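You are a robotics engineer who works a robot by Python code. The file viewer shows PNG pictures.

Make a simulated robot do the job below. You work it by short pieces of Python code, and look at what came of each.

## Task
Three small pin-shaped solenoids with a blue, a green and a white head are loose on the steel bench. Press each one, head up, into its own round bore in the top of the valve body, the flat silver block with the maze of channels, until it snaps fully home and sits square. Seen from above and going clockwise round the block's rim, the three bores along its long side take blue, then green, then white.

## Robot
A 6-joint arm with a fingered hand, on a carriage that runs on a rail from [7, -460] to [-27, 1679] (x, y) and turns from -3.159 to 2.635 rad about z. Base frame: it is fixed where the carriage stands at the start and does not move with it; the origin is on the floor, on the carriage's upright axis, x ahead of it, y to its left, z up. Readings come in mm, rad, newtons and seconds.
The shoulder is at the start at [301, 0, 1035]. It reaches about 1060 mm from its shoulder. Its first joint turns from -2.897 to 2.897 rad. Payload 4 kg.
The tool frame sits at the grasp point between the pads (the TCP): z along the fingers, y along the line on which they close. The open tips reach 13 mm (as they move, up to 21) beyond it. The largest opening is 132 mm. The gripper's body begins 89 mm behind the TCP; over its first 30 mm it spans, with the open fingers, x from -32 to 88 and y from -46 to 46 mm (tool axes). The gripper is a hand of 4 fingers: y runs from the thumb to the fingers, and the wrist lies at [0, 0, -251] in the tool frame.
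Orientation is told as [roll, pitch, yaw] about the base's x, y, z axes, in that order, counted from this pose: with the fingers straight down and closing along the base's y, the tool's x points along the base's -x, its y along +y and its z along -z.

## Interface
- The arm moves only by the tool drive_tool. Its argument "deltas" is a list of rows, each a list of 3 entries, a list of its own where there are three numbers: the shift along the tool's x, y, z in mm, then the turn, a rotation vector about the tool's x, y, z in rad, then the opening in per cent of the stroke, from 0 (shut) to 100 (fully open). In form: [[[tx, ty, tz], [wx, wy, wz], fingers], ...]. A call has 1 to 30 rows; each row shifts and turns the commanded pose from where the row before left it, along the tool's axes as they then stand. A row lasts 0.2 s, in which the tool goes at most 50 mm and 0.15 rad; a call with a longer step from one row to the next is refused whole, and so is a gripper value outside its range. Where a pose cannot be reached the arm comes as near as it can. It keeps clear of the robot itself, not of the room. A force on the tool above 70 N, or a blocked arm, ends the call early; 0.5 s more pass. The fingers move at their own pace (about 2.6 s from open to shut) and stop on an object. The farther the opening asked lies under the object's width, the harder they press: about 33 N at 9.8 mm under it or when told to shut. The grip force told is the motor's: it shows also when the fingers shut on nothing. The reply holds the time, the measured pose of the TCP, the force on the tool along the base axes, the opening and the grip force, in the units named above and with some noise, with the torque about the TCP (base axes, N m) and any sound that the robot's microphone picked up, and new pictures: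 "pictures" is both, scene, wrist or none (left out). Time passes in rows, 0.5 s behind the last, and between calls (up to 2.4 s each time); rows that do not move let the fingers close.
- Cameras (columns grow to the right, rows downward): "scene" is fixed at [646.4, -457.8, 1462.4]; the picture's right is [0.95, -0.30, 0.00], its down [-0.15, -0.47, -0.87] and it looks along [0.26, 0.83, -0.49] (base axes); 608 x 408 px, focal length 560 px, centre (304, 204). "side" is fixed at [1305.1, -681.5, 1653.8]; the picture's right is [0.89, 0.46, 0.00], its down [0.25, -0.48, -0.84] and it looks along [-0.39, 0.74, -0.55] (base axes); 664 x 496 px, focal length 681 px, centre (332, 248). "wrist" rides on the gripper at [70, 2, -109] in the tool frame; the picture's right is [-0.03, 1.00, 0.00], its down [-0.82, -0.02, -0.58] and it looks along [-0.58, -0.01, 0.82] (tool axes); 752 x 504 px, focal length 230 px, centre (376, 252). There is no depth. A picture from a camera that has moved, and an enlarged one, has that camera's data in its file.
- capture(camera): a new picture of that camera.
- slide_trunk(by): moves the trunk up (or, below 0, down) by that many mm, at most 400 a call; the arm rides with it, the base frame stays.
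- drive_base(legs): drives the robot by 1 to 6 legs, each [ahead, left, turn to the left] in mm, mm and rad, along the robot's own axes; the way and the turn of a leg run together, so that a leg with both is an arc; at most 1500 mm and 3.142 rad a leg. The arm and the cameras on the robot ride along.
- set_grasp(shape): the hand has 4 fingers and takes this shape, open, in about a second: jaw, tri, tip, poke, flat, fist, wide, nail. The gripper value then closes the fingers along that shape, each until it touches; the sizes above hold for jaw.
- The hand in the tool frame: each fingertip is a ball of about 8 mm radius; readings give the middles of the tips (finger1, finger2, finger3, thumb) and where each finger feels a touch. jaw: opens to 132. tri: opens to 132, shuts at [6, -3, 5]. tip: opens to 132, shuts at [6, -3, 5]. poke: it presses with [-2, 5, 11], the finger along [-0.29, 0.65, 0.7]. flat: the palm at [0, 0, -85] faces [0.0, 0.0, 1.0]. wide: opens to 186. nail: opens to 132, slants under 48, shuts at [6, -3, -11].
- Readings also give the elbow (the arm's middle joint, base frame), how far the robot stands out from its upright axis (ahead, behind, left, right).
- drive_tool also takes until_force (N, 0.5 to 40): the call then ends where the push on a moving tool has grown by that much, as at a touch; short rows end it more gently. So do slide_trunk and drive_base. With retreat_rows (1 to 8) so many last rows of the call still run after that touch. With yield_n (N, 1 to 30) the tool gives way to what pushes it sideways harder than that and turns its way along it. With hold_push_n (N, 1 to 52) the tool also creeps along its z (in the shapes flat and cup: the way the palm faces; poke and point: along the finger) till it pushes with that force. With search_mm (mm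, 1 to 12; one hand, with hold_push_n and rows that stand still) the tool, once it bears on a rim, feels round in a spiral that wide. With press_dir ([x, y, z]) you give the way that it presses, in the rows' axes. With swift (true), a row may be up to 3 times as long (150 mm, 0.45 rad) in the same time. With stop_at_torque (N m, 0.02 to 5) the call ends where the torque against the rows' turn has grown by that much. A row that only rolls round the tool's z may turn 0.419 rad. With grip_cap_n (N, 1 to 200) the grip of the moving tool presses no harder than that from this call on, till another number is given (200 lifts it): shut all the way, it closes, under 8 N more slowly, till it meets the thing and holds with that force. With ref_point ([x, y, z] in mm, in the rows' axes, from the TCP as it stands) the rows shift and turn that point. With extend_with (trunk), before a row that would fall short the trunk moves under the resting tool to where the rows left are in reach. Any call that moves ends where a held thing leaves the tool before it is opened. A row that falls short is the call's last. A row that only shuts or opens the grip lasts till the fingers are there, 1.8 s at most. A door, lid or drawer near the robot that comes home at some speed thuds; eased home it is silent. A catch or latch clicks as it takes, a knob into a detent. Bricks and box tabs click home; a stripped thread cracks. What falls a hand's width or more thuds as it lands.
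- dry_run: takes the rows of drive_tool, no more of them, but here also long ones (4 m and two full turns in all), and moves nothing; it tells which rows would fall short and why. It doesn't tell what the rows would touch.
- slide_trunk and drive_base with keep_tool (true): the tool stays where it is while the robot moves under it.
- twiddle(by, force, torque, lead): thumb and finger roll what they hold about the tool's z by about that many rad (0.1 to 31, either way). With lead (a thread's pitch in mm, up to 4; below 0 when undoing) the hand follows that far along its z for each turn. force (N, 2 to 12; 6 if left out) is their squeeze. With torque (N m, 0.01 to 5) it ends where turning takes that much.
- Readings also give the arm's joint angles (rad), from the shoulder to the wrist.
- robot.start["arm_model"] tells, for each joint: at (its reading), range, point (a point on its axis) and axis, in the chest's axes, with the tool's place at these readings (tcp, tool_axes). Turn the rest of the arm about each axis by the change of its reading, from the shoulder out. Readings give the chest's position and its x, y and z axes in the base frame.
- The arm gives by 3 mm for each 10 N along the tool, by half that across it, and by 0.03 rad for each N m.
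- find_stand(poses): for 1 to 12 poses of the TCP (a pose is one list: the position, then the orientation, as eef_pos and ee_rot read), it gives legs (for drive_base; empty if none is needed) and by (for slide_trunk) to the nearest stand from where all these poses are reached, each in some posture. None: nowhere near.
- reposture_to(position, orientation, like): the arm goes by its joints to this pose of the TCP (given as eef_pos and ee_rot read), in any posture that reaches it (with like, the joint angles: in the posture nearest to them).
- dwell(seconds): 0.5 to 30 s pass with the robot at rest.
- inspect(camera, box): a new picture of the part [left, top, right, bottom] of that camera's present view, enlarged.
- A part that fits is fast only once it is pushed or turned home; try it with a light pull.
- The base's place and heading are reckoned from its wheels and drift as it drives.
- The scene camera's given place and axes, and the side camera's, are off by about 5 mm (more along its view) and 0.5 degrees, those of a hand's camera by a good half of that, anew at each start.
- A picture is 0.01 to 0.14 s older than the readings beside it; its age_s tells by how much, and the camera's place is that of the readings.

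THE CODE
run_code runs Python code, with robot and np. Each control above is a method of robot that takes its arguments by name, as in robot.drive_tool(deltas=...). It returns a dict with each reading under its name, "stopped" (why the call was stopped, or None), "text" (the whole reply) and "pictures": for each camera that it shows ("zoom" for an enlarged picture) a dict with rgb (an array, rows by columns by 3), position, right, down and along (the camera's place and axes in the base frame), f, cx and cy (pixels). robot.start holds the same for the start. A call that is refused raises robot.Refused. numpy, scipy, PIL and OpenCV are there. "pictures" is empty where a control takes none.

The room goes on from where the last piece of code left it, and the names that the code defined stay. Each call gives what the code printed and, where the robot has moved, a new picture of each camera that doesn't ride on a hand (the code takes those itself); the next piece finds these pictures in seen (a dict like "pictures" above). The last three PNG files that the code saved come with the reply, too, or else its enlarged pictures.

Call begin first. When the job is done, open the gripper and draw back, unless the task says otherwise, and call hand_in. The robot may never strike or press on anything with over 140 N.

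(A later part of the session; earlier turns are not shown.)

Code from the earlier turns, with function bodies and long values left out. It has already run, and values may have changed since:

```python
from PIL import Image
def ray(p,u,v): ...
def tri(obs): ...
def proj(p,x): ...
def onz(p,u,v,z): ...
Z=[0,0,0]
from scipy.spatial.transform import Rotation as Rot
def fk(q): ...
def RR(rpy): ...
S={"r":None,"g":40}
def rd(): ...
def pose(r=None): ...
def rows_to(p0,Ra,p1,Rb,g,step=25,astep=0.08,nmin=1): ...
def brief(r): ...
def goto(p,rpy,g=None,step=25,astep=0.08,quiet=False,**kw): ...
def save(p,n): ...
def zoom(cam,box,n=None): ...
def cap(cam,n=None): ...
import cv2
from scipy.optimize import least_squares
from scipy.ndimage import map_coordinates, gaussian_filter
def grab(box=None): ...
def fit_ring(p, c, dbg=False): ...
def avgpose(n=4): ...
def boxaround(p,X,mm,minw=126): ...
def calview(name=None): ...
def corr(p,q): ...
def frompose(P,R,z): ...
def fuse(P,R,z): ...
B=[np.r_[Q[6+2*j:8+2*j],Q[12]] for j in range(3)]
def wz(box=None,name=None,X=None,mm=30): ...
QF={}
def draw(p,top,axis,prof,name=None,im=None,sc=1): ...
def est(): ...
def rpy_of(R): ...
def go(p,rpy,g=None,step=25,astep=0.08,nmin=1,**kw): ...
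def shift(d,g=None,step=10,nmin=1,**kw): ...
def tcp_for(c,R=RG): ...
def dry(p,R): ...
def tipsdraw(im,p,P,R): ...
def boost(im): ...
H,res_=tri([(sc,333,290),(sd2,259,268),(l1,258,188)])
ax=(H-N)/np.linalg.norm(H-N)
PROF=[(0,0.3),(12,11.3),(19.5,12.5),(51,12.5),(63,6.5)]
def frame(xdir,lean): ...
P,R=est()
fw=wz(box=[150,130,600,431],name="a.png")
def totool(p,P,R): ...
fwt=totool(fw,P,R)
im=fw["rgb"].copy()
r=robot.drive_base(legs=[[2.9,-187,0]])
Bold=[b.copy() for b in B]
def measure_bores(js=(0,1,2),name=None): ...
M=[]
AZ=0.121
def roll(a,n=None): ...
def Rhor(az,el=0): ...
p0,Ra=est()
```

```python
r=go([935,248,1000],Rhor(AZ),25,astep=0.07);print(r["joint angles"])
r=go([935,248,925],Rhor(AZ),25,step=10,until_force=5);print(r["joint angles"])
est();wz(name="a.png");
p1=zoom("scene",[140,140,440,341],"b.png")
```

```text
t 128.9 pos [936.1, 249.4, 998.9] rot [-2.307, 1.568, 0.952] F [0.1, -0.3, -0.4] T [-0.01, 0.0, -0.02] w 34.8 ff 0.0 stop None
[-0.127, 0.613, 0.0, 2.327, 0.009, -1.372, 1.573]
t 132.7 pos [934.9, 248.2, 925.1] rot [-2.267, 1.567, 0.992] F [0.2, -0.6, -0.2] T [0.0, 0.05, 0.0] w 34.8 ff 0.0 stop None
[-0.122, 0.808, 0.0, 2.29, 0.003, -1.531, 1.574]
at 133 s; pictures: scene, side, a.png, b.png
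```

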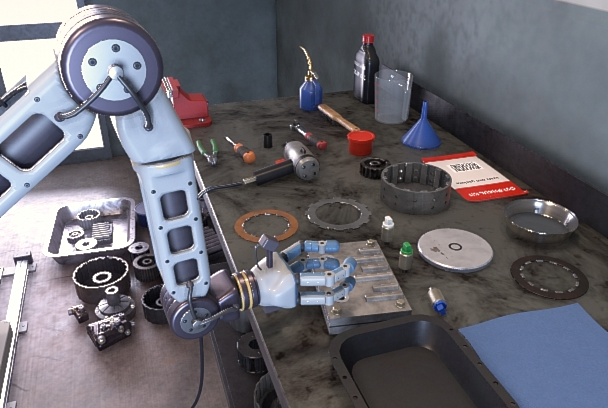

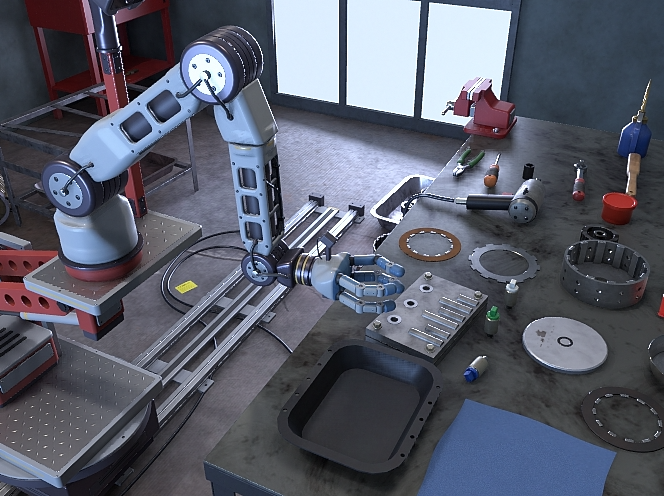

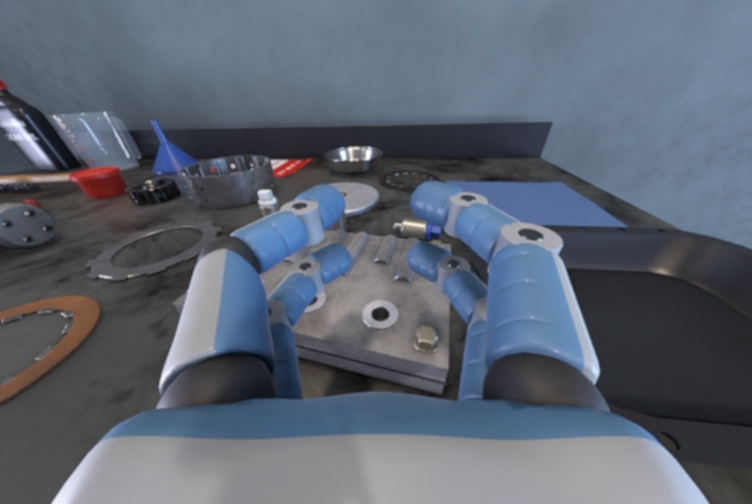

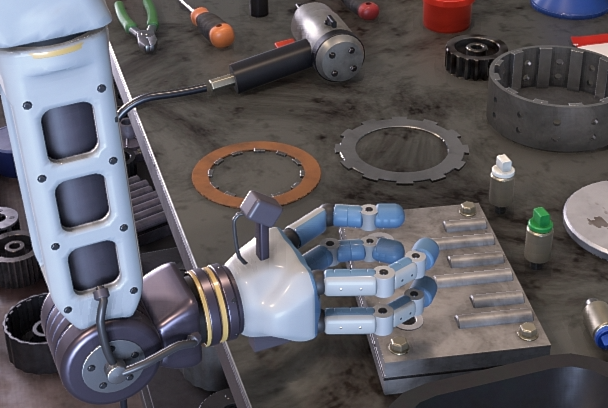

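```python
mh=measure_bores(js=(0,),name="a.png")
st=corr(robot.start["pictures"]["scene"],QF["scene"])
for yy in [-60,-32,-10]:
    for uv in [(184,222),(188,262),(165,270)]:
        o,d=ray(st,*uv);X=o+d*(yy-o[1])/d[1];print(yy,uv,X-np.array([614.8,-31.8,1078.3]))
st2=corr(robot.start["pictures"]["side"],QF["side"])
print(tri([(st,184,223),(st2,155,177)]))
r=go([935,248,1000],Rhor(AZ),25,step=15)
r=go([935,248,1000],[0,0,AZ-np.pi],25,astep=0.07);print(r["joint angles"])
roll(-np.pi)
```

```text
0 [940.872 249.296 855.466] 13.24 0.06
-60 (184, 222) [ 65.366 -28.2   162.506]
-60 (188, 262) [ 64.013 -28.2   122.654]
-60 (165, 270) [ 44.172 -28.2   118.863]
-32 (184, 222) [ 66.77   -0.2   145.915]
-32 (188, 262) [ 65.324  -0.2   103.303]
-32 (165, 270) [44.109 -0.2   99.249]
-10 (184, 222) [ 67.874  21.8   132.879]
-10 (188, 262) [66.355 21.8   88.098]
-10 (165, 270) [44.059 21.8   83.838]
(array([ 682.06 ,  -23.431, 1215.071]), [2.6, 2.6])
t 135.7 pos [933.7, 247.9, 1002.1] rot [-2.251, 1.568, 1.009] F [-0.1, -0.5, -1.2] T [-0.03, -0.03, 0.02] w 34.8 ff 0.1 stop None
t 141.2 pos [936.7, 249.3, 998.8] rot [0.002, -0.006, -3.014] F [-0.2, 0.1, 0.4] T [0.03, -0.01, 0.02] w 34.8 ff 0.0 stop None
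[-0.122, 0.628, 0.0, 1.328, -0.003, 1.192, 1.569]
t 144.8 pos [936.6, 249.5, 999.0] rot [-0.008, 0.003, 0.125] F [-0.3, 0.2, -0.7] T [0.01, -0.03, -0.01] w 34.8 ff 0.1 stop None
[-0.124, 0.627, 0.0, 1.332, -0.007, 1.187, -1.569]
at 145 s; pictures: scene, side, a.png
```

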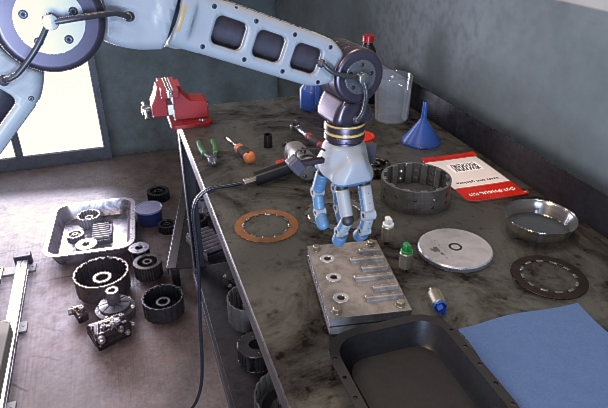

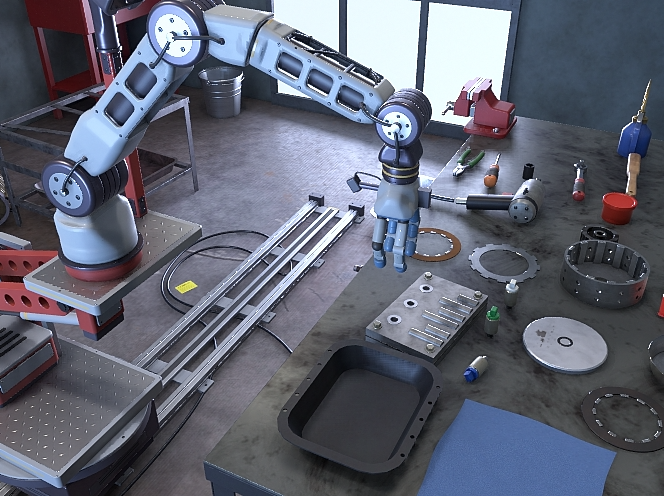

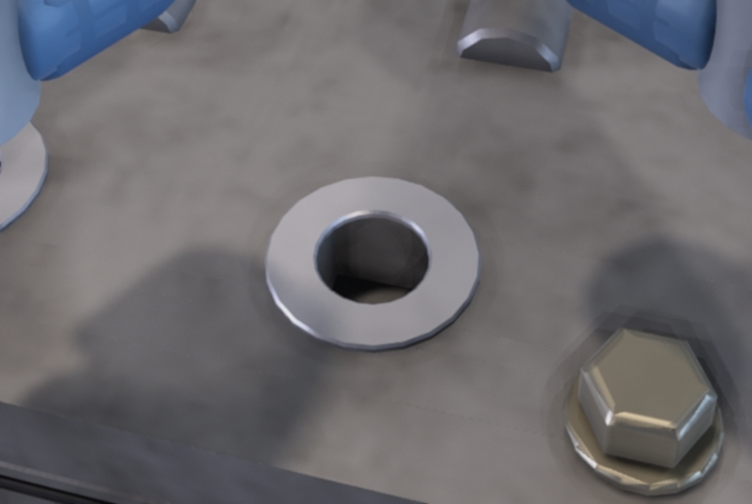

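```python
Rp=frame(ax*[1,1,0],0.15);print(Rp,rpy_of(Rp))
mid=H-ax*22.3+np.array([0,0,1.5])
tcp=mid-Rp@np.array([0,0,5]);print(tcp)
dry(tcp+[0,0,50],Rp);dry(tcp,Rp)
go([1050,210,950],Rp,24,astep=0.1)
r=go(tcp+[0,0,45],Rp,24,step=15);print(r["joint angles"])
P,R=est()
l2=wz(X=[mid],mm=45)
im=draw(l2,H,ax,PROF);Image.fromarray(im).save("a.png")
```

```text
[[-0.21  -0.967  0.146]
 [-0.978  0.208 -0.031]
 [ 0.    -0.149 -0.989]] [-0.15   0.     1.359]
[1110.817  206.458  837.346]
every row is in reach
fingertips at the last pose, as now bent (base frame): [[1084.0, 194.0, 879.0], [1091.0, 229.0, 879.0], [1139.0, 219.0, 886.0], [1132.0, 184.0, 886.0]]
every row is in reach
fingertips at the last pose, as now bent (base frame): [[1084.0, 194.0, 829.0], [1091.0, 229.0, 829.0], [1139.0, 219.0, 836.0], [1132.0, 184.0, 836.0]]
t 148.4 pos [1051.9, 211.5, 949.3] rot [-0.146, -0.003, 1.364] F [-0.2, -0.8, -0.3] T [0.0, 0.0, 0.02] w 31.9 ff 0.0 stop None
t 150.6 pos [1109.2, 205.0, 884.5] rot [-0.15, -0.004, 1.356] F [0.0, 0.7, -0.6] T [0.01, -0.02, 0.02] w 31.9 ff 0.1 stop None
[-0.054, 1.126, 0.0, 0.679, -0.04, 1.189, -2.857]
at 151 s; pictures: scene, side, a.png
```

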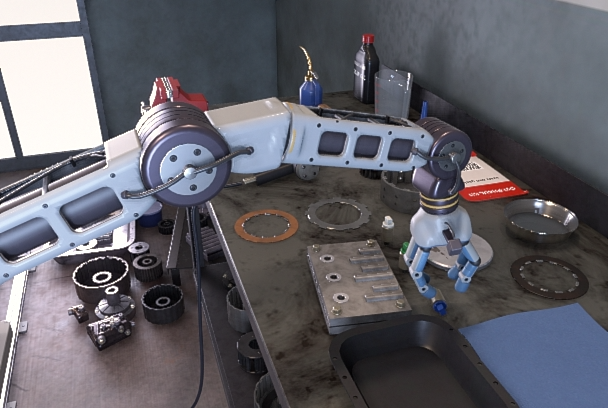

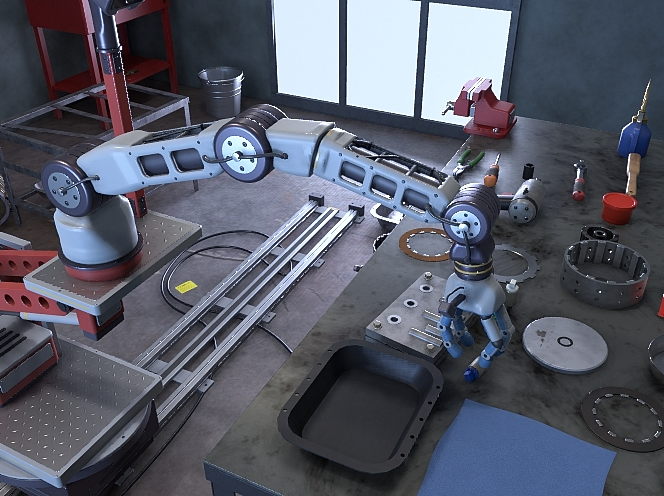

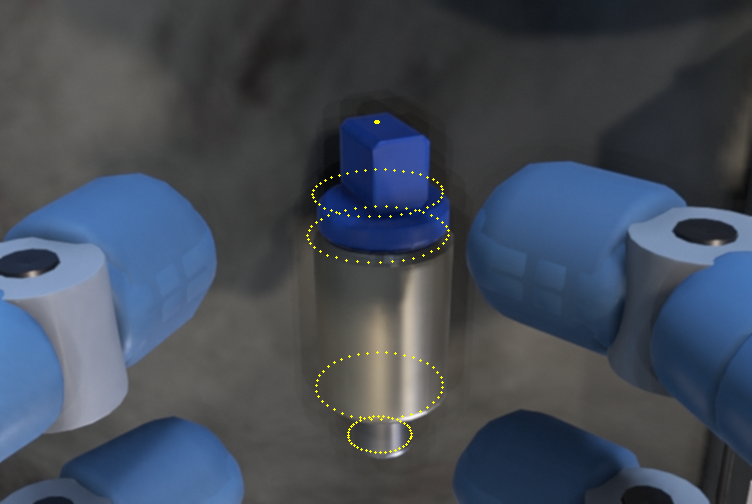

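```python
H1=onz(l2,385,128,830.9);N1=onz(l2,385,441,830.9);print(H1,N1,np.linalg.norm(H1-N1))
H=(H+2*H1)/3;ax1=(H1-N1)/np.linalg.norm(H1-N1);ax=(ax+ax1)/np.linalg.norm(ax+ax1);print(H,ax)
Rp=frame(ax*[1,1,0],0.15)
mid=H-ax*22.3+np.array([0,0,1.5]);tcp=mid-Rp@np.array([0,0,5]);print(tcp)
r=go(tcp-Rp[:,2]*12,Rp,24,step=6,until_force=3)
P,R=est();print(R.T@(H-P),R.T@ax)
l3=wz(X=[mid],mm=35)
im=draw(l3,H,ax,PROF);tipsdraw(im,l3,P,R);Image.fromarray(im).save("a.png")
p1=zoom("scene",[380,250,480,330],"b.png");p2=zoom("side",[420,320,520,400],"c.png")
```

```text
[1105.765  185.751  830.9  ] [1119.387  247.911  830.9  ] 63.635204018770736
[1106.131  185.334  830.901] [-0.212 -0.977  0.   ]
[1110.13   207.285  837.345]
t 153.6 pos [1109.9, 208.9, 846.6] rot [-0.145, 0.006, 1.36] F [-0.9, -0.5, -0.6] T [-0.02, 0.04, 0.02] w 31.9 ff 0.1 stop None
[23.498  0.073 15.917] [1.    0.002 0.004]
at 154 s; pictures: scene, side, a.png, b.png, c.png
```

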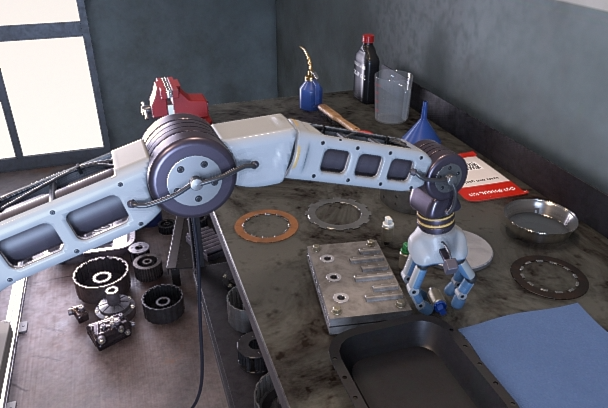

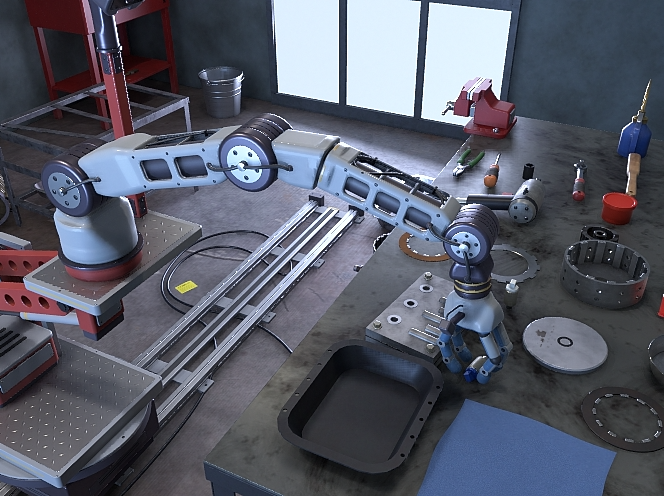

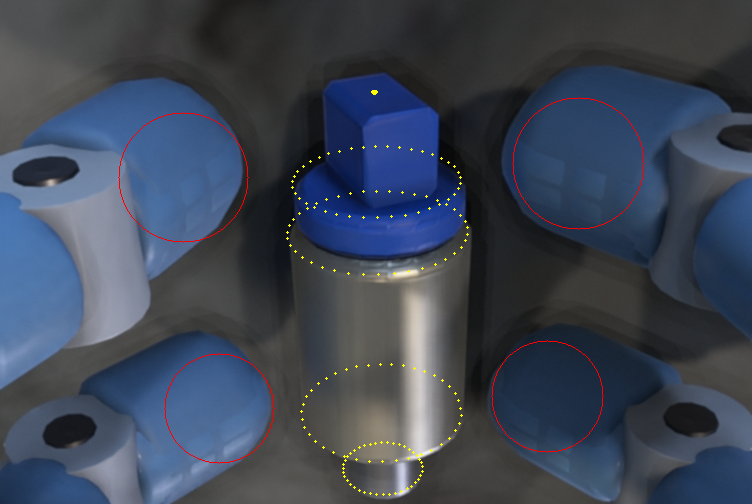

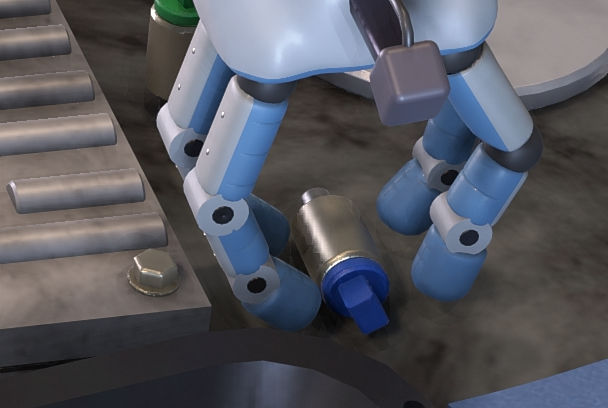

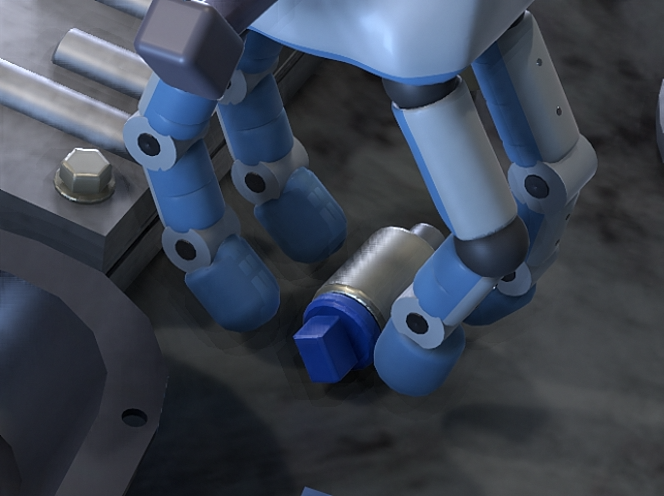

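```python
r=robot.drive_tool(deltas=[[[0.1,0.14,2.3],Z,24]]*4,until_force=3);S["r"]=r;brief(r)
P,R=est();print(R.T@(H-P),S["r"].get("touch"),S["r"]["mean force"])
r=robot.drive_tool(deltas=[[Z,Z,0]],grip_cap_n=7);S["g"]=0;brief(r)
robot.dwell(seconds=1)
P,R=est();print(S["r"]["text"])
l3=wz(X=[mid],mm=35)
im=draw(l3,H,ax,PROF);tipsdraw(im,l3,P,R);Image.fromarray(im).save("a.png")
p1=zoom("scene",[400,275,470,325],"b.png");p2=zoom("side",[440,345,510,397],"c.png")
```

```text
t 155.3 pos [1110.6, 206.6, 838.1] rot [-0.148, 0.005, 1.358] F [-0.6, 0.4, -0.8] T [-0.01, -0.01, 0.0] w 31.9 ff 0.1 stop None
[22.384  0.471  7.32 ] None [-0.59, -0.04, -0.15]
t 157.3 pos [1110.5, 206.6, 838.1] rot [-0.148, 0.005, 1.358] F [0.7, 0.6, -0.2] T [-0.01, -0.03, 0.03] w 11.3 ff 7.1 stop None
t: 158.8
eef_pos: [1110.5, 206.6, 838.0]
ee_rot: [-0.148, 0.005, 1.358]
ft_force: [0.1, -0.6, -0.7]
mean force: [-0.17, 0.02, 0.04]
ft_torque: [0.0, -0.03, -0.01]
grip_width: 11.3
finger_force: 7.1
shape: jaw
fingertips: [[19.0, 13.6, 5.0], [-18.1, 16.7, 6.0], [-17.8, -19.3, 5.4], [17.6, -9.3, 5.2]]
touch: [[19.2, 6.7, 4.1], [-18.5, 11.3, 5.1], [-18.5, -13.3, 4.9], [18.4, -3.5, 6.4]]
joint angles: [-0.059, 1.178, 0.0, 0.693, -0.049, 1.129, -2.852]
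elbow: [706.2, 193.9, 1161.5]
trunk travel left (down, up): [-350.0, 278.0]
robot x, y, heading: [-7.4, 176.5, 0.0]
stands out: [1171.0, 300.0, 1741.0, 863.0]
chest position: [297.3, 170.4, 1034.3]
chest axes: [[1.0, 0.0003, 0.0], [-0.0003, 1.0, 0.0], [0.0, 0.0, 1.0]]
at 159 s; pictures: scene, side, a.png, b.png, c.png
```

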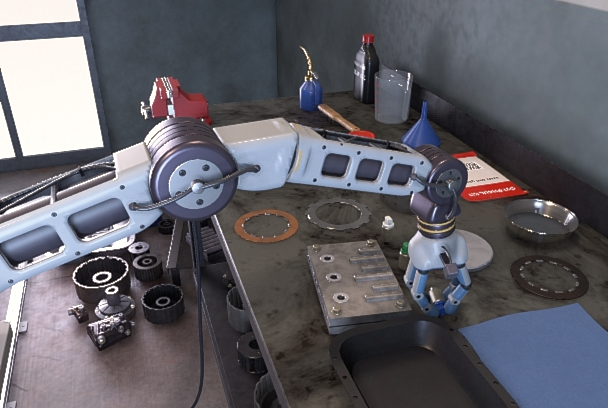

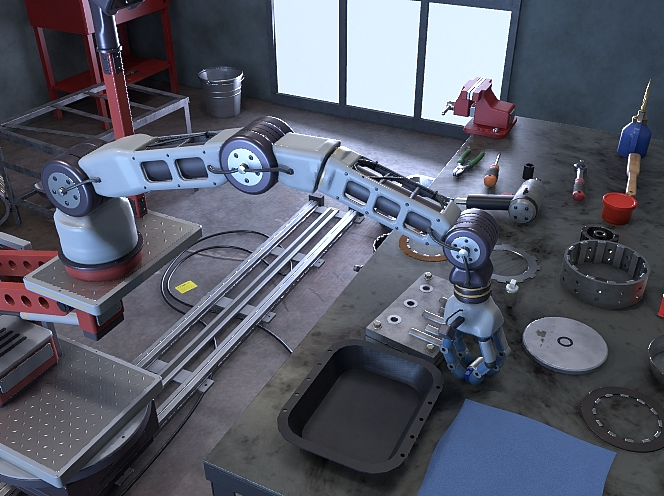

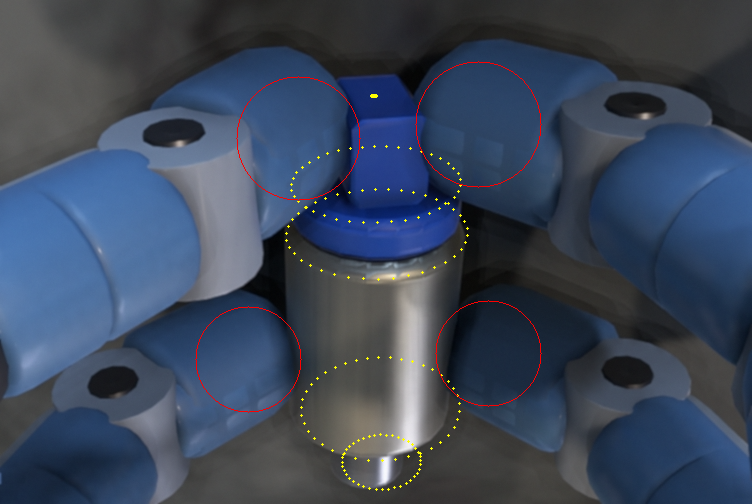

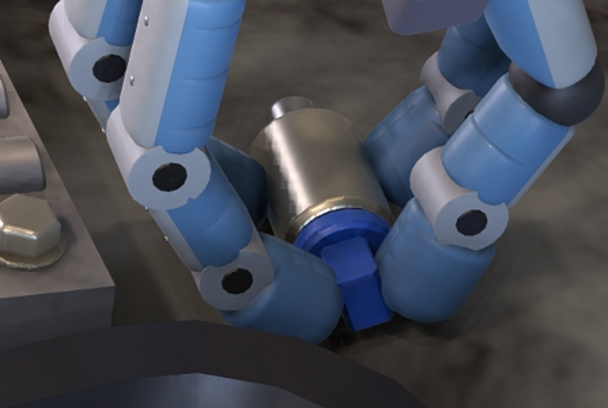

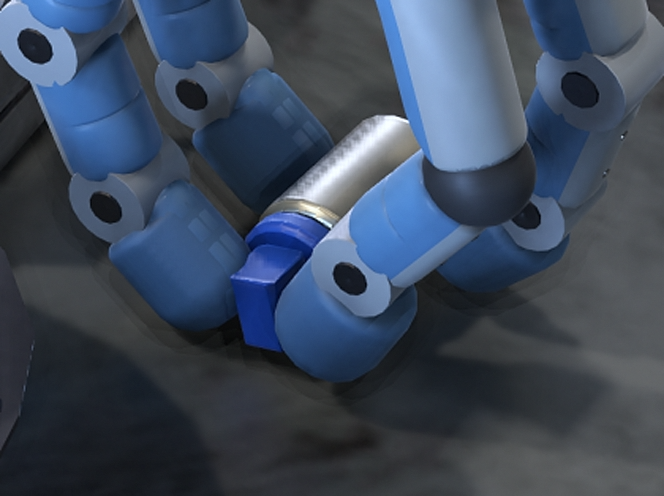

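```python
r=robot.drive_tool(deltas=[[Z,Z,0]]*3,grip_cap_n=20);brief(r);print(r["fingertips"],r.get("touch"));S["r"]=r
r=shift([0,0,8],step=2);print(r["fingertips"],r.get("touch"))
robot.dwell(seconds=1)
P,R=est();print(S["r"]["mean force"])
l4=wz(X=[P+R@np.array([-3,0,6])],mm=35,name="a.png")
p1=zoom("scene",[400,270,470,320],"b.png");p2=zoom("side",[440,340,510,392],"c.png")
```

```text
t 159.6 pos [1110.5, 206.6, 837.9] rot [-0.148, 0.005, 1.358] F [0.5, 0.5, 0.8] T [0.0, 0.0, 0.03] w 11.4 ff 19.9 stop None
[[18.1, 11.4, 3.6], [-18.1, 16.7, 6.0], [-18.1, -16.8, 5.1], [18.9, -7.3, 3.7]] [[18.4, 7.4, 2.6], [-18.1, 11.4, 5.5], [-19.0, -12.8, 5.0], [18.5, -2.8, 4.8]]
t 160.9 pos [1110.9, 207.7, 844.6] rot [-0.147, 0.005, 1.358] F [0.2, -0.1, -1.4] T [0.04, 0.02, 0.0] w 11.3 ff 20.7 stop None
[[18.1, 11.4, 3.6], [-18.1, 16.7, 6.0], [-18.1, -16.8, 5.1], [18.9, -7.3, 3.7]] [[18.0, 6.9, 2.7], [-18.3, 12.0, 6.2], [-18.9, -13.0, 4.6], [18.4, -3.3, 4.6]]
[-0.19, 0.12, -1.22]
at 162 s; pictures: scene, side, a.png, b.png, c.png
```

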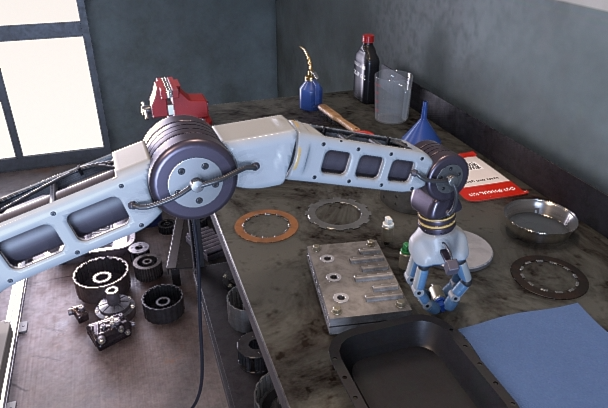

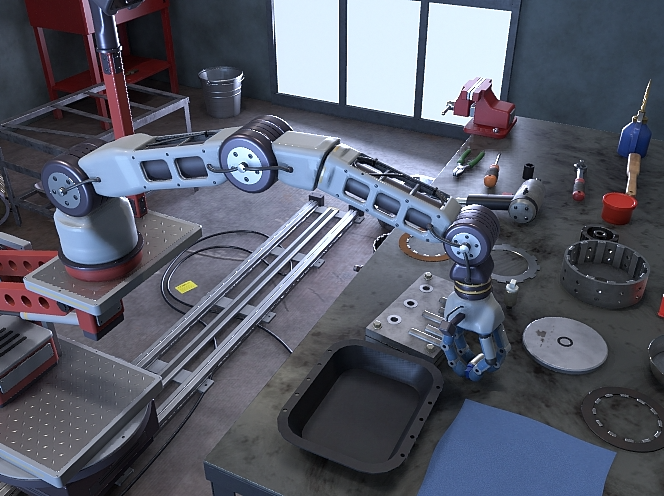

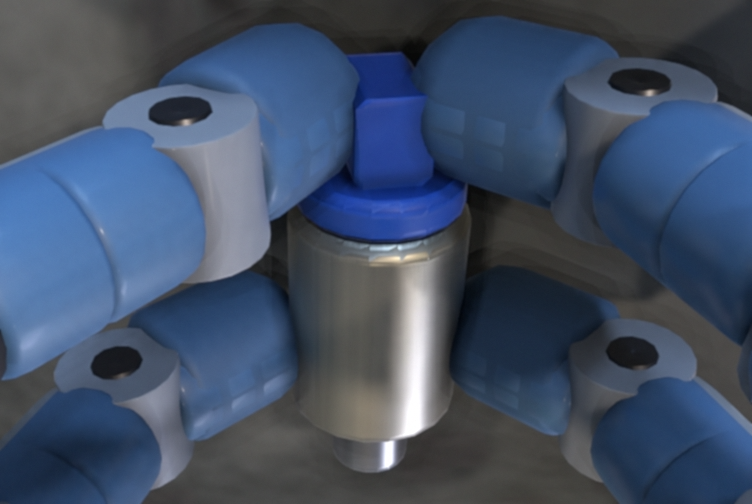

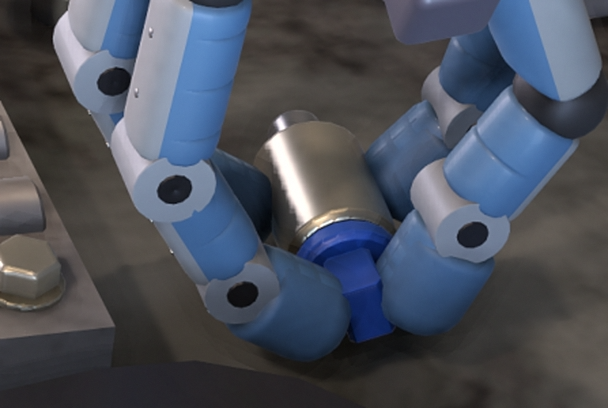

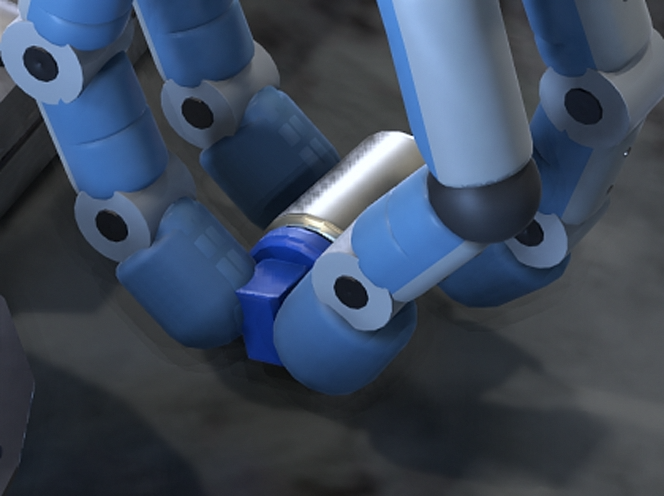

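```python
r=shift([-8,0,62],step=8)
r=go([935,248,915],[0,0,1.3],0,step=15,astep=0.04);print(r["joint angles"],r.get("touch"))
roll(1.3-AZ+np.pi,n=30)
print(S["r"].get("touch"))
P,R=est();print(S["r"]["mean force"])
l4=wz(X=[P+R@np.array([-3,0,6])],mm=35,name="a.png")
```

```text
t 164.3 pos [1102.4, 208.4, 908.4] rot [-0.148, 0.005, 1.358] F [-0.1, -0.9, -1.0] T [-0.02, 0.07, -0.01] w 11.4 ff 19.7 stop None
t 167.6 pos [935.3, 249.5, 915.3] rot [0.0, 0.003, 1.302] F [0.5, -0.9, -0.7] T [-0.04, 0.0, 0.0] w 11.4 ff 20.0 stop None
[-0.124, 0.698, 0.0, 1.435, -0.003, 1.011, -2.747] [[17.9, 7.6, 3.0], [-18.4, 12.3, 4.6], [-18.9, -12.2, 3.6], [18.3, -4.8, 5.2]]
t 174.1 pos [935.3, 248.2, 913.2] rot [-0.001, -0.004, -3.021] F [-1.1, -1.0, -1.2] T [0.02, -0.03, 0.02] w 10.9 ff 19.7 stop None
[-0.12, 0.702, 0.0, 1.436, 0.0, 1.007, 1.573]
[[18.8, 6.9, 1.9], [-18.2, 11.8, 5.2], [-19.6, -12.3, 4.2], [17.8, -4.0, 4.8]]
[0.48, 0.0, -1.11]
at 175 s; pictures: scene, side, a.png
```

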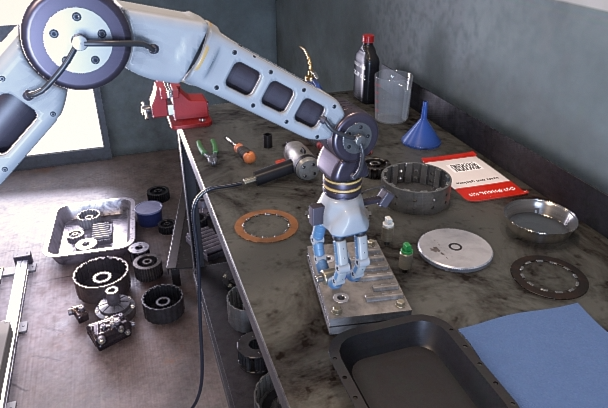

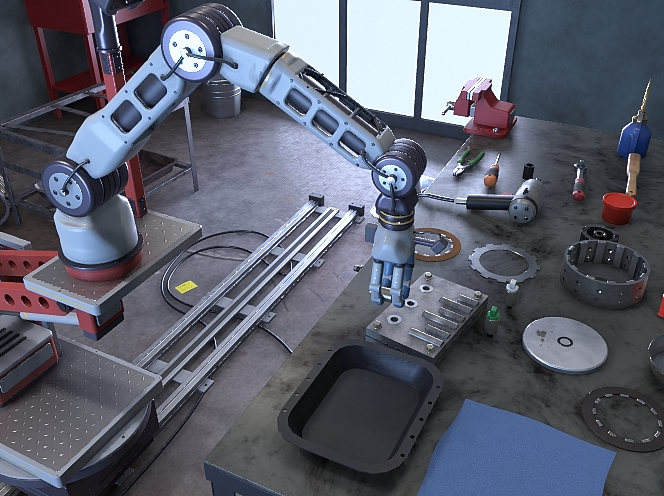

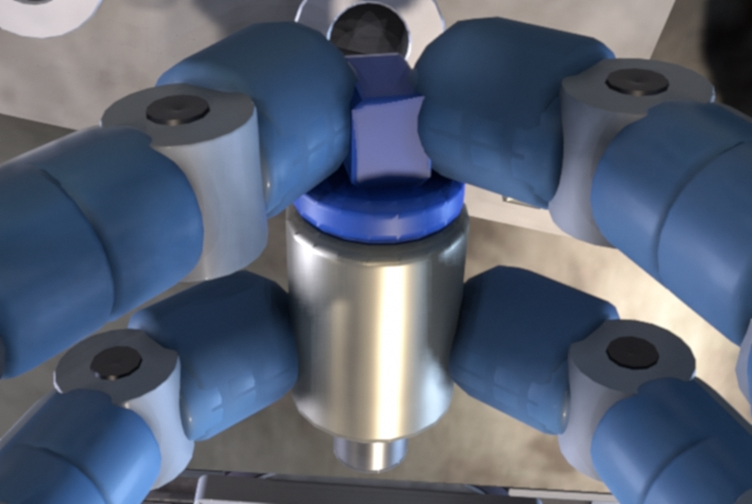

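```python
r=go([935,248,935],[0,0,AZ-np.pi],0,step=10)
r=go([936,248,935],Rhor(AZ),0,astep=0.055);print(r["joint angles"],r.get("touch"))
r=go([936,248,915],Rhor(AZ),0,step=5,until_force=4)
P,R=est();print(P,S["r"]["mean force"],S["r"].get("touch"))
def fz(cam,X,mm,name=None):
    p=corr(robot.start["pictures"][cam],QF[cam])
    z=corr(zoom(cam,boxaround(p,X,mm,minw=50)),QF[cam])
    if name: save(z,name)
    return z
Xc=[np.array([941.5,248.7,857.]),np.array([941.5,248.7,930.])]
h1=wz(X=Xc,mm=18,name="a.png")
h2=fz("scene",Xc,14,"b.png");h3=fz("side",Xc,14,"c.png")
```

```text
t 176.0 pos [935.6, 249.0, 936.8] rot [-0.001, -0.004, -3.019] F [0.1, -0.3, -0.5] T [0.01, 0.0, 0.04] w 11.4 ff 19.8 stop None
t 182.7 pos [935.3, 249.0, 934.8] rot [-2.844, 1.562, 0.418] F [-1.0, -0.1, -1.3] T [-0.03, 0.04, 0.02] w 11.1 ff 20.0 stop None
[-0.122, 0.787, 0.0, 2.293, 0.002, -1.518, 1.573] [[19.1, 6.9, 3.9], [-17.8, 11.9, 5.1], [-19.2, -12.9, 4.0], [18.3, -3.8, 5.3]]
t 184.4 pos [937.9, 248.1, 914.5] rot [0.5, 1.565, -2.523] F [-0.6, 0.1, -2.0] T [-0.03, 0.01, 0.03] w 11.1 ff 19.8 stop None
[937.324 247.413 915.25 ] [0.02, 0.19, -1.26] [[18.9, 7.1, 3.0], [-18.7, 11.9, 4.0], [-19.1, -12.5, 3.9], [17.7, -4.0, 4.8]]
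at 185 s; pictures: scene, side, a.png, b.png, c.png
```

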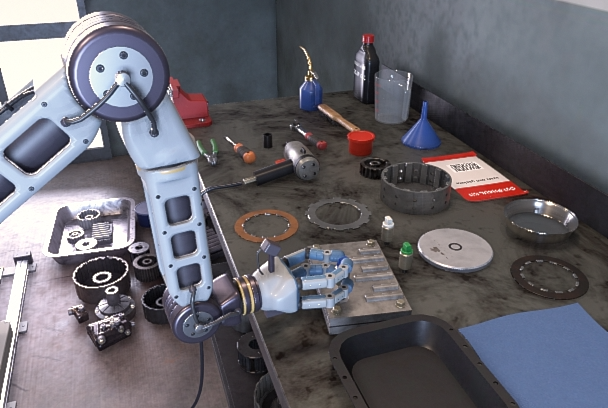

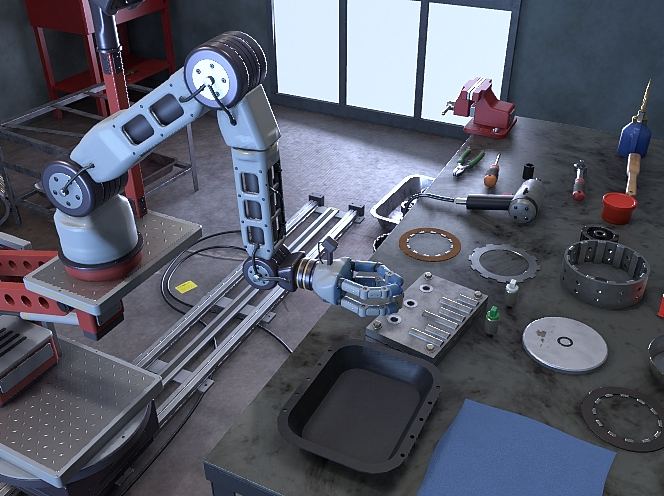

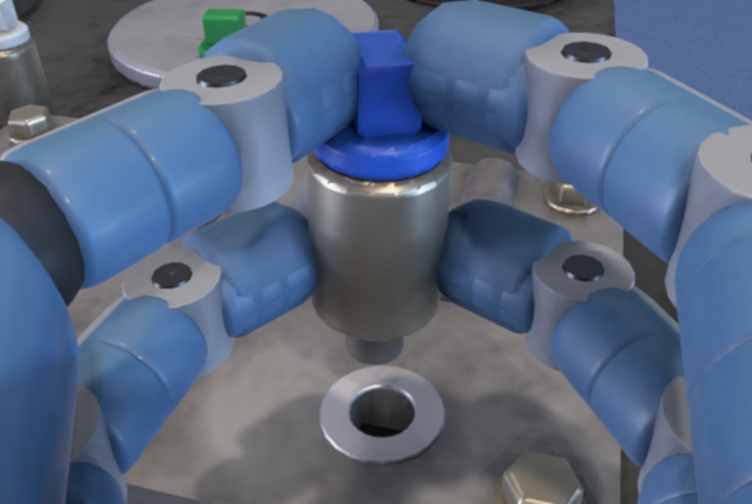

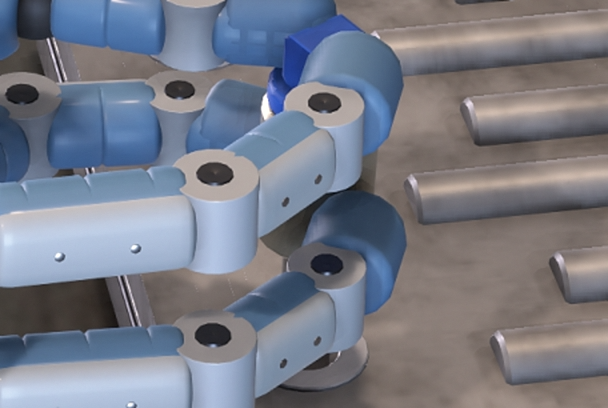

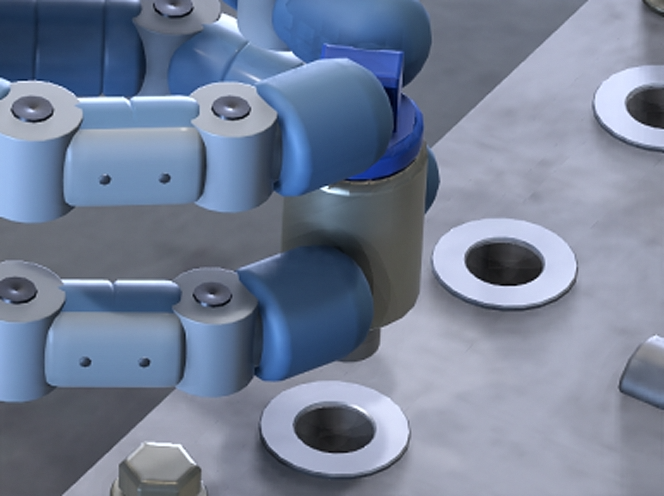

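```python
def edge(p,u,v,w=7,h=3,vert=False):
    im=p["rgb"].astype(float)
    if vert: im=im.transpose(1,0,2);u,v=v,u
    u=int(u);v=int(v)
    s=im[v-h:v+h+1,u-w-3:u+w+4].mean(0);s=gaussian_filter(s,(0.8,0))
    g=np.linalg.norm(np.gradient(s,axis=0),axis=1);k=3+np.argmax(g[3:-3])
    a,b,c=g[k-1:k+2];off=0.5*(a-c)/(a-2*b+c) if (a-2*b+c)!=0 else 0
    uu=u-w-3+k+np.clip(off,-1,1)+0.5
    return (v+0.5,uu) if vert else (uu,v+0.5)
def local(p,j,z=None):
    # shift the picture's centre so that bore j's ring sits where it should
    c=B[j].copy()
    for it in range(3): o=fit_ring(p,c);c=o["out"][0]
    d=proj(p,c)-proj(p,B[j]);print("ring",c-B[j],round(o["out"][1],2),round(o["out"][2],2))
    return dict(p,cx=p["cx"]+d[0],cy=p["cy"]+d[1])
def linedist(p,u,v,X,a):
    o,d=ray(p,u,v);n=np.cross(d,a);return abs((o-X)@n)/np.linalg.norm(n)
h1c=local(h1,0);h3c=local(h3,0)
E=[(h1c,*edge(h1,u,v)) for u,v in [(307,180),(308,195),(309,205),(451,175),(450,190),(449,202),(313,297),(439,300)]]
E+=[(h3c,*edge(h3,u,v)) for u,v in [(423,225),(422,250),(421,275),(420,295),(285,210),(283,240)]]
print([(round(u,1),round(v,1)) for p,u,v in E])
def fitaxis(E,z0,x0,rad=None):
    def res(q):
        a=np.array([q[2],q[3],1.]);return [linedist(p,u,v,np.array([q[0],q[1],z0]),a)-(rad or q[4]) for p,u,v in E]+[(q[4]-12.5)*0.05]
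    f=least_squares(res,[x0[0],x0[1],0,0,12.5],loss="soft_l1",f_scale=0.15);print(f.x,f.fun.round(2));return f.x
q=fitaxis(E,900,B[0])
a=np.array([q[2],q[3],1.]);a/=np.linalg.norm(a)
top=np.array([q[0],q[1],900])+a*37.5
PROF=[(0,0.3),(12,11.3),(19.5,12.5),(51.5,12.5),(63.5,6.0)]
draw(h1c,top,a,PROF,"a.png");draw(h3c,top,a,PROF,"b.png");
```

```text
ring [ 0.243 -0.148  0.   ] 13.41 0.07
ring [ 1.015 -0.272  0.   ] 13.23 0.13
[(np.float64(313.5), 180.5), (np.float64(308.0), 195.5), (np.float64(317.5), 205.5), (np.float64(450.4), 175.5), (np.float64(449.3), 190.5), (np.float64(449.2), 202.5), (np.float64(312.5), 297.5), (np.float64(437.5), 300.5), (np.float64(423.4), 225.5), (np.float64(422.2), 250.5), (np.float64(420.7), 275.5), (np.float64(418.4), 295.5), (np.float64(283.1), 210.5), (np.float64(281.6), 240.5)]
[943.808 248.921   0.044  -0.056  12.181] [-0.39  0.59 -1.07 -0.19 -0.11  0.1  -0.04 -0.08  0.05  0.12  0.12 -0.07
  0.14  0.14 -0.02]
at 185 s; pictures: a.png, b.png
```

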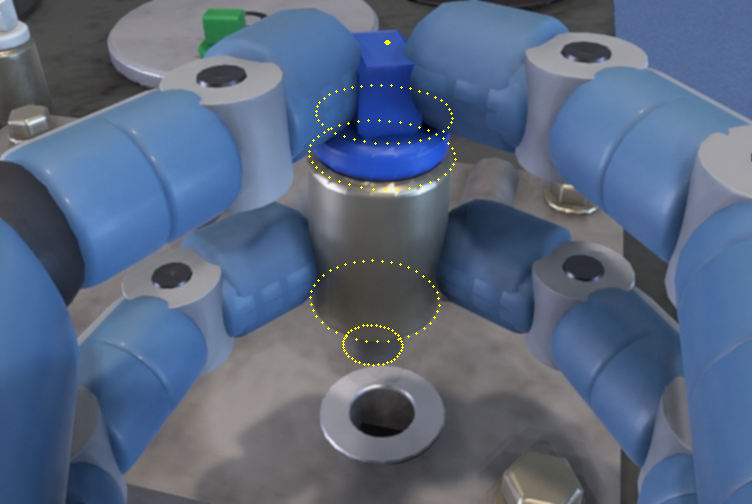

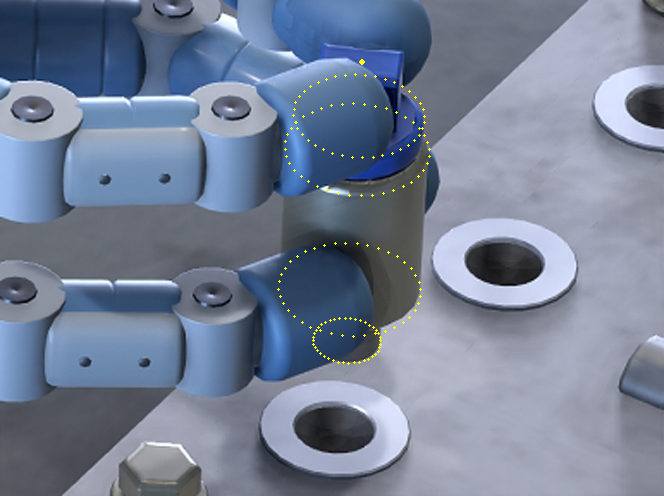

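```python
def sdist(p,u,v,X,a):
    o,d=ray(p,u,v);n=np.cross(d,a);n/=np.linalg.norm(n)
    if n@p["right"]<0:n=-n
    return (o-X)@n
def fitaxis(E,z0,x0):
    # E: (picture,u,v,side,kind); side -1 left, +1 right, 0 middle; kind 0 can, 1 nose
    def res(q):
        a=np.array([q[2],q[3],1.]);X=np.array([q[0],q[1],z0])
        return [sdist(p,u,v,X,a)-s*q[4+k] for p,u,v,s,k in E]+[(q[4]-12.3)*0.3,(q[5]-6)*0.3]
    f=least_squares(res,[x0[0],x0[1],0,0,12.3,6],loss="soft_l1",f_scale=0.15);print(f.x,f.fun.round(2));return f.x
hz=wz(X=[np.array([943,249,872.]),np.array([943,249,925.])],mm=8,name="a.png")
E=[(h1c,*edge(h1,u,v,w=3),s,k) for u,v,s,k in [(307,185,-1,0),(308,195,-1,0),(451,175,1,0),(450,190,1,0),(449,200,1,0),(313,297,-1,0),(438,300,1,0),(346,343,-1,1),(403,343,1,1)]]
E+=[(h1c,383,49,0,0),(h3c,362,57,0,0)]
E+=[(h3c,*edge(h3,u,v,w=4),s,k) for u,v,s,k in [(423,225,1,0),(422,250,1,0),(421,275,1,0),(419,295,1,0),(284,210,-1,0),(283,240,-1,0),(380,340,1,1)]]
q=fitaxis(E,900,B[0])
a=np.array([q[2],q[3],1.]);a/=np.linalg.norm(a)
top=np.array([q[0],q[1],900])+a*37.3
PROF=[(0,0.3),(12,11.3),(19.5,12.2),(51.5,12.2),(63.5,5.8)]
draw(h1c,top,a,PROF,"b.png");draw(h3c,top,a,PROF,"c.png");
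print("nose",top-63.5*a,"tool",R.T@(top-P),R.T@a)
```

```text
[943.728 249.018   0.037  -0.039  12.318   5.83 ] [-0.11 -0.17  0.01  0.05  0.19  0.05 -0.34  0.09  0.01  0.04  0.02 -0.05
  0.02  0.01 -0.17  0.04  0.03  0.06  0.01 -0.05]
nose [942.755 250.038 873.838] tool [22.035  0.865  7.63 ] [0.999 0.046 0.027]
at 185 s; pictures: a.png, b.png, c.png
```

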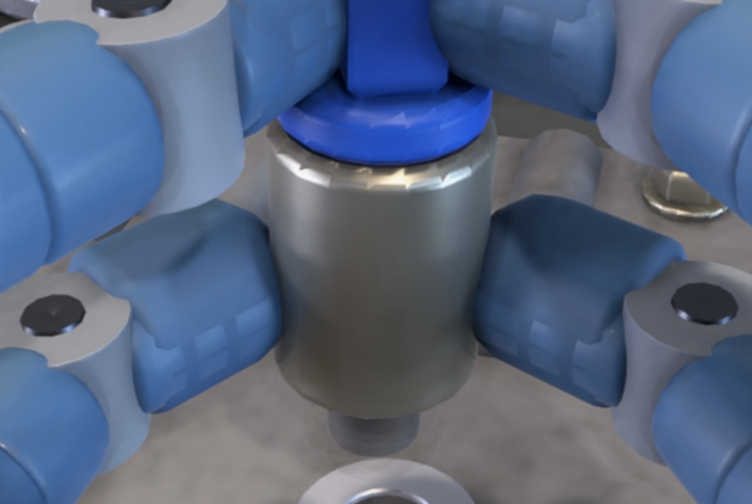

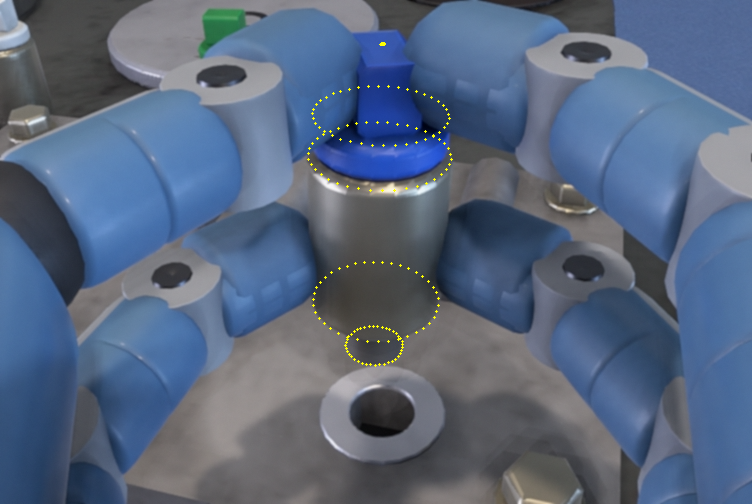

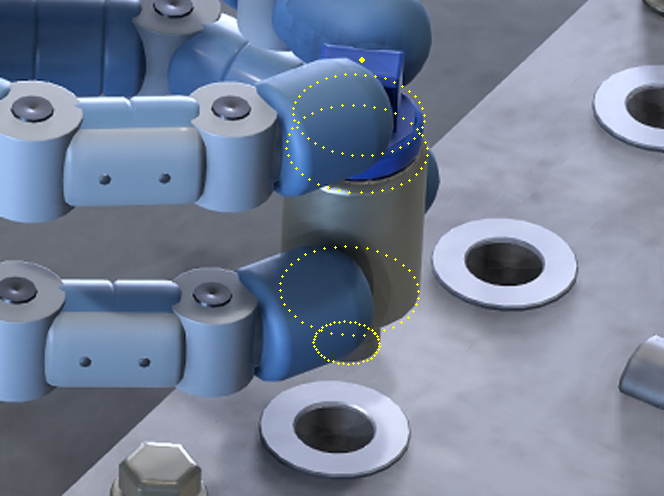

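```python
stc=corr(robot.start["pictures"]["scene"],QF["scene"]);print("bench edge",onz(stc,224,262,818.5),onz(stc,286,407,818.5))
top_t=R.T@(top-P);a_t=R.T@a;nose_t=top_t-63.5*a_t
want=np.array([0.015,0,1.]);want/=np.linalg.norm(want)
dR=Rot.from_rotvec(np.cross(a,want)).as_matrix()
Rt=dR@R
Pt=np.r_[B[0][:2],860]-Rt@nose_t
r=go(Pt,Rt,0,step=3,astep=0.015,until_force=3)
P,R=est();print("nose",P+R@nose_t,R@a_t)
Xc=[np.array([941.5,248.7,850.]),np.array([941.5,248.7,885.])]
h1=local(wz(X=Xc,mm=14),0);h3=local(fz("side",Xc,14),0)
draw(h1,P+R@top_t,R@a_t,PROF,"a.png");draw(h3,P+R@top_t,R@a_t,PROF,"b.png");
```

```text
bench edge [774.088 470.131 818.5  ] [794.601  82.994 818.5  ]
t 186.9 pos [935.1, 247.9, 901.2] rot [1.896, 1.522, -1.125] F [0.0, -0.1, -0.9] T [0.01, 0.02, 0.01] w 11.1 ff 19.9 stop None
nose [941.16  248.993 860.169] [0.01  0.002 1.   ]
ring [0.224 0.794 0.   ] 13.49 0.06
ring [ 1.327 -0.402  0.   ] 13.1 0.13
at 187 s; pictures: scene, side, a.png, b.png
```

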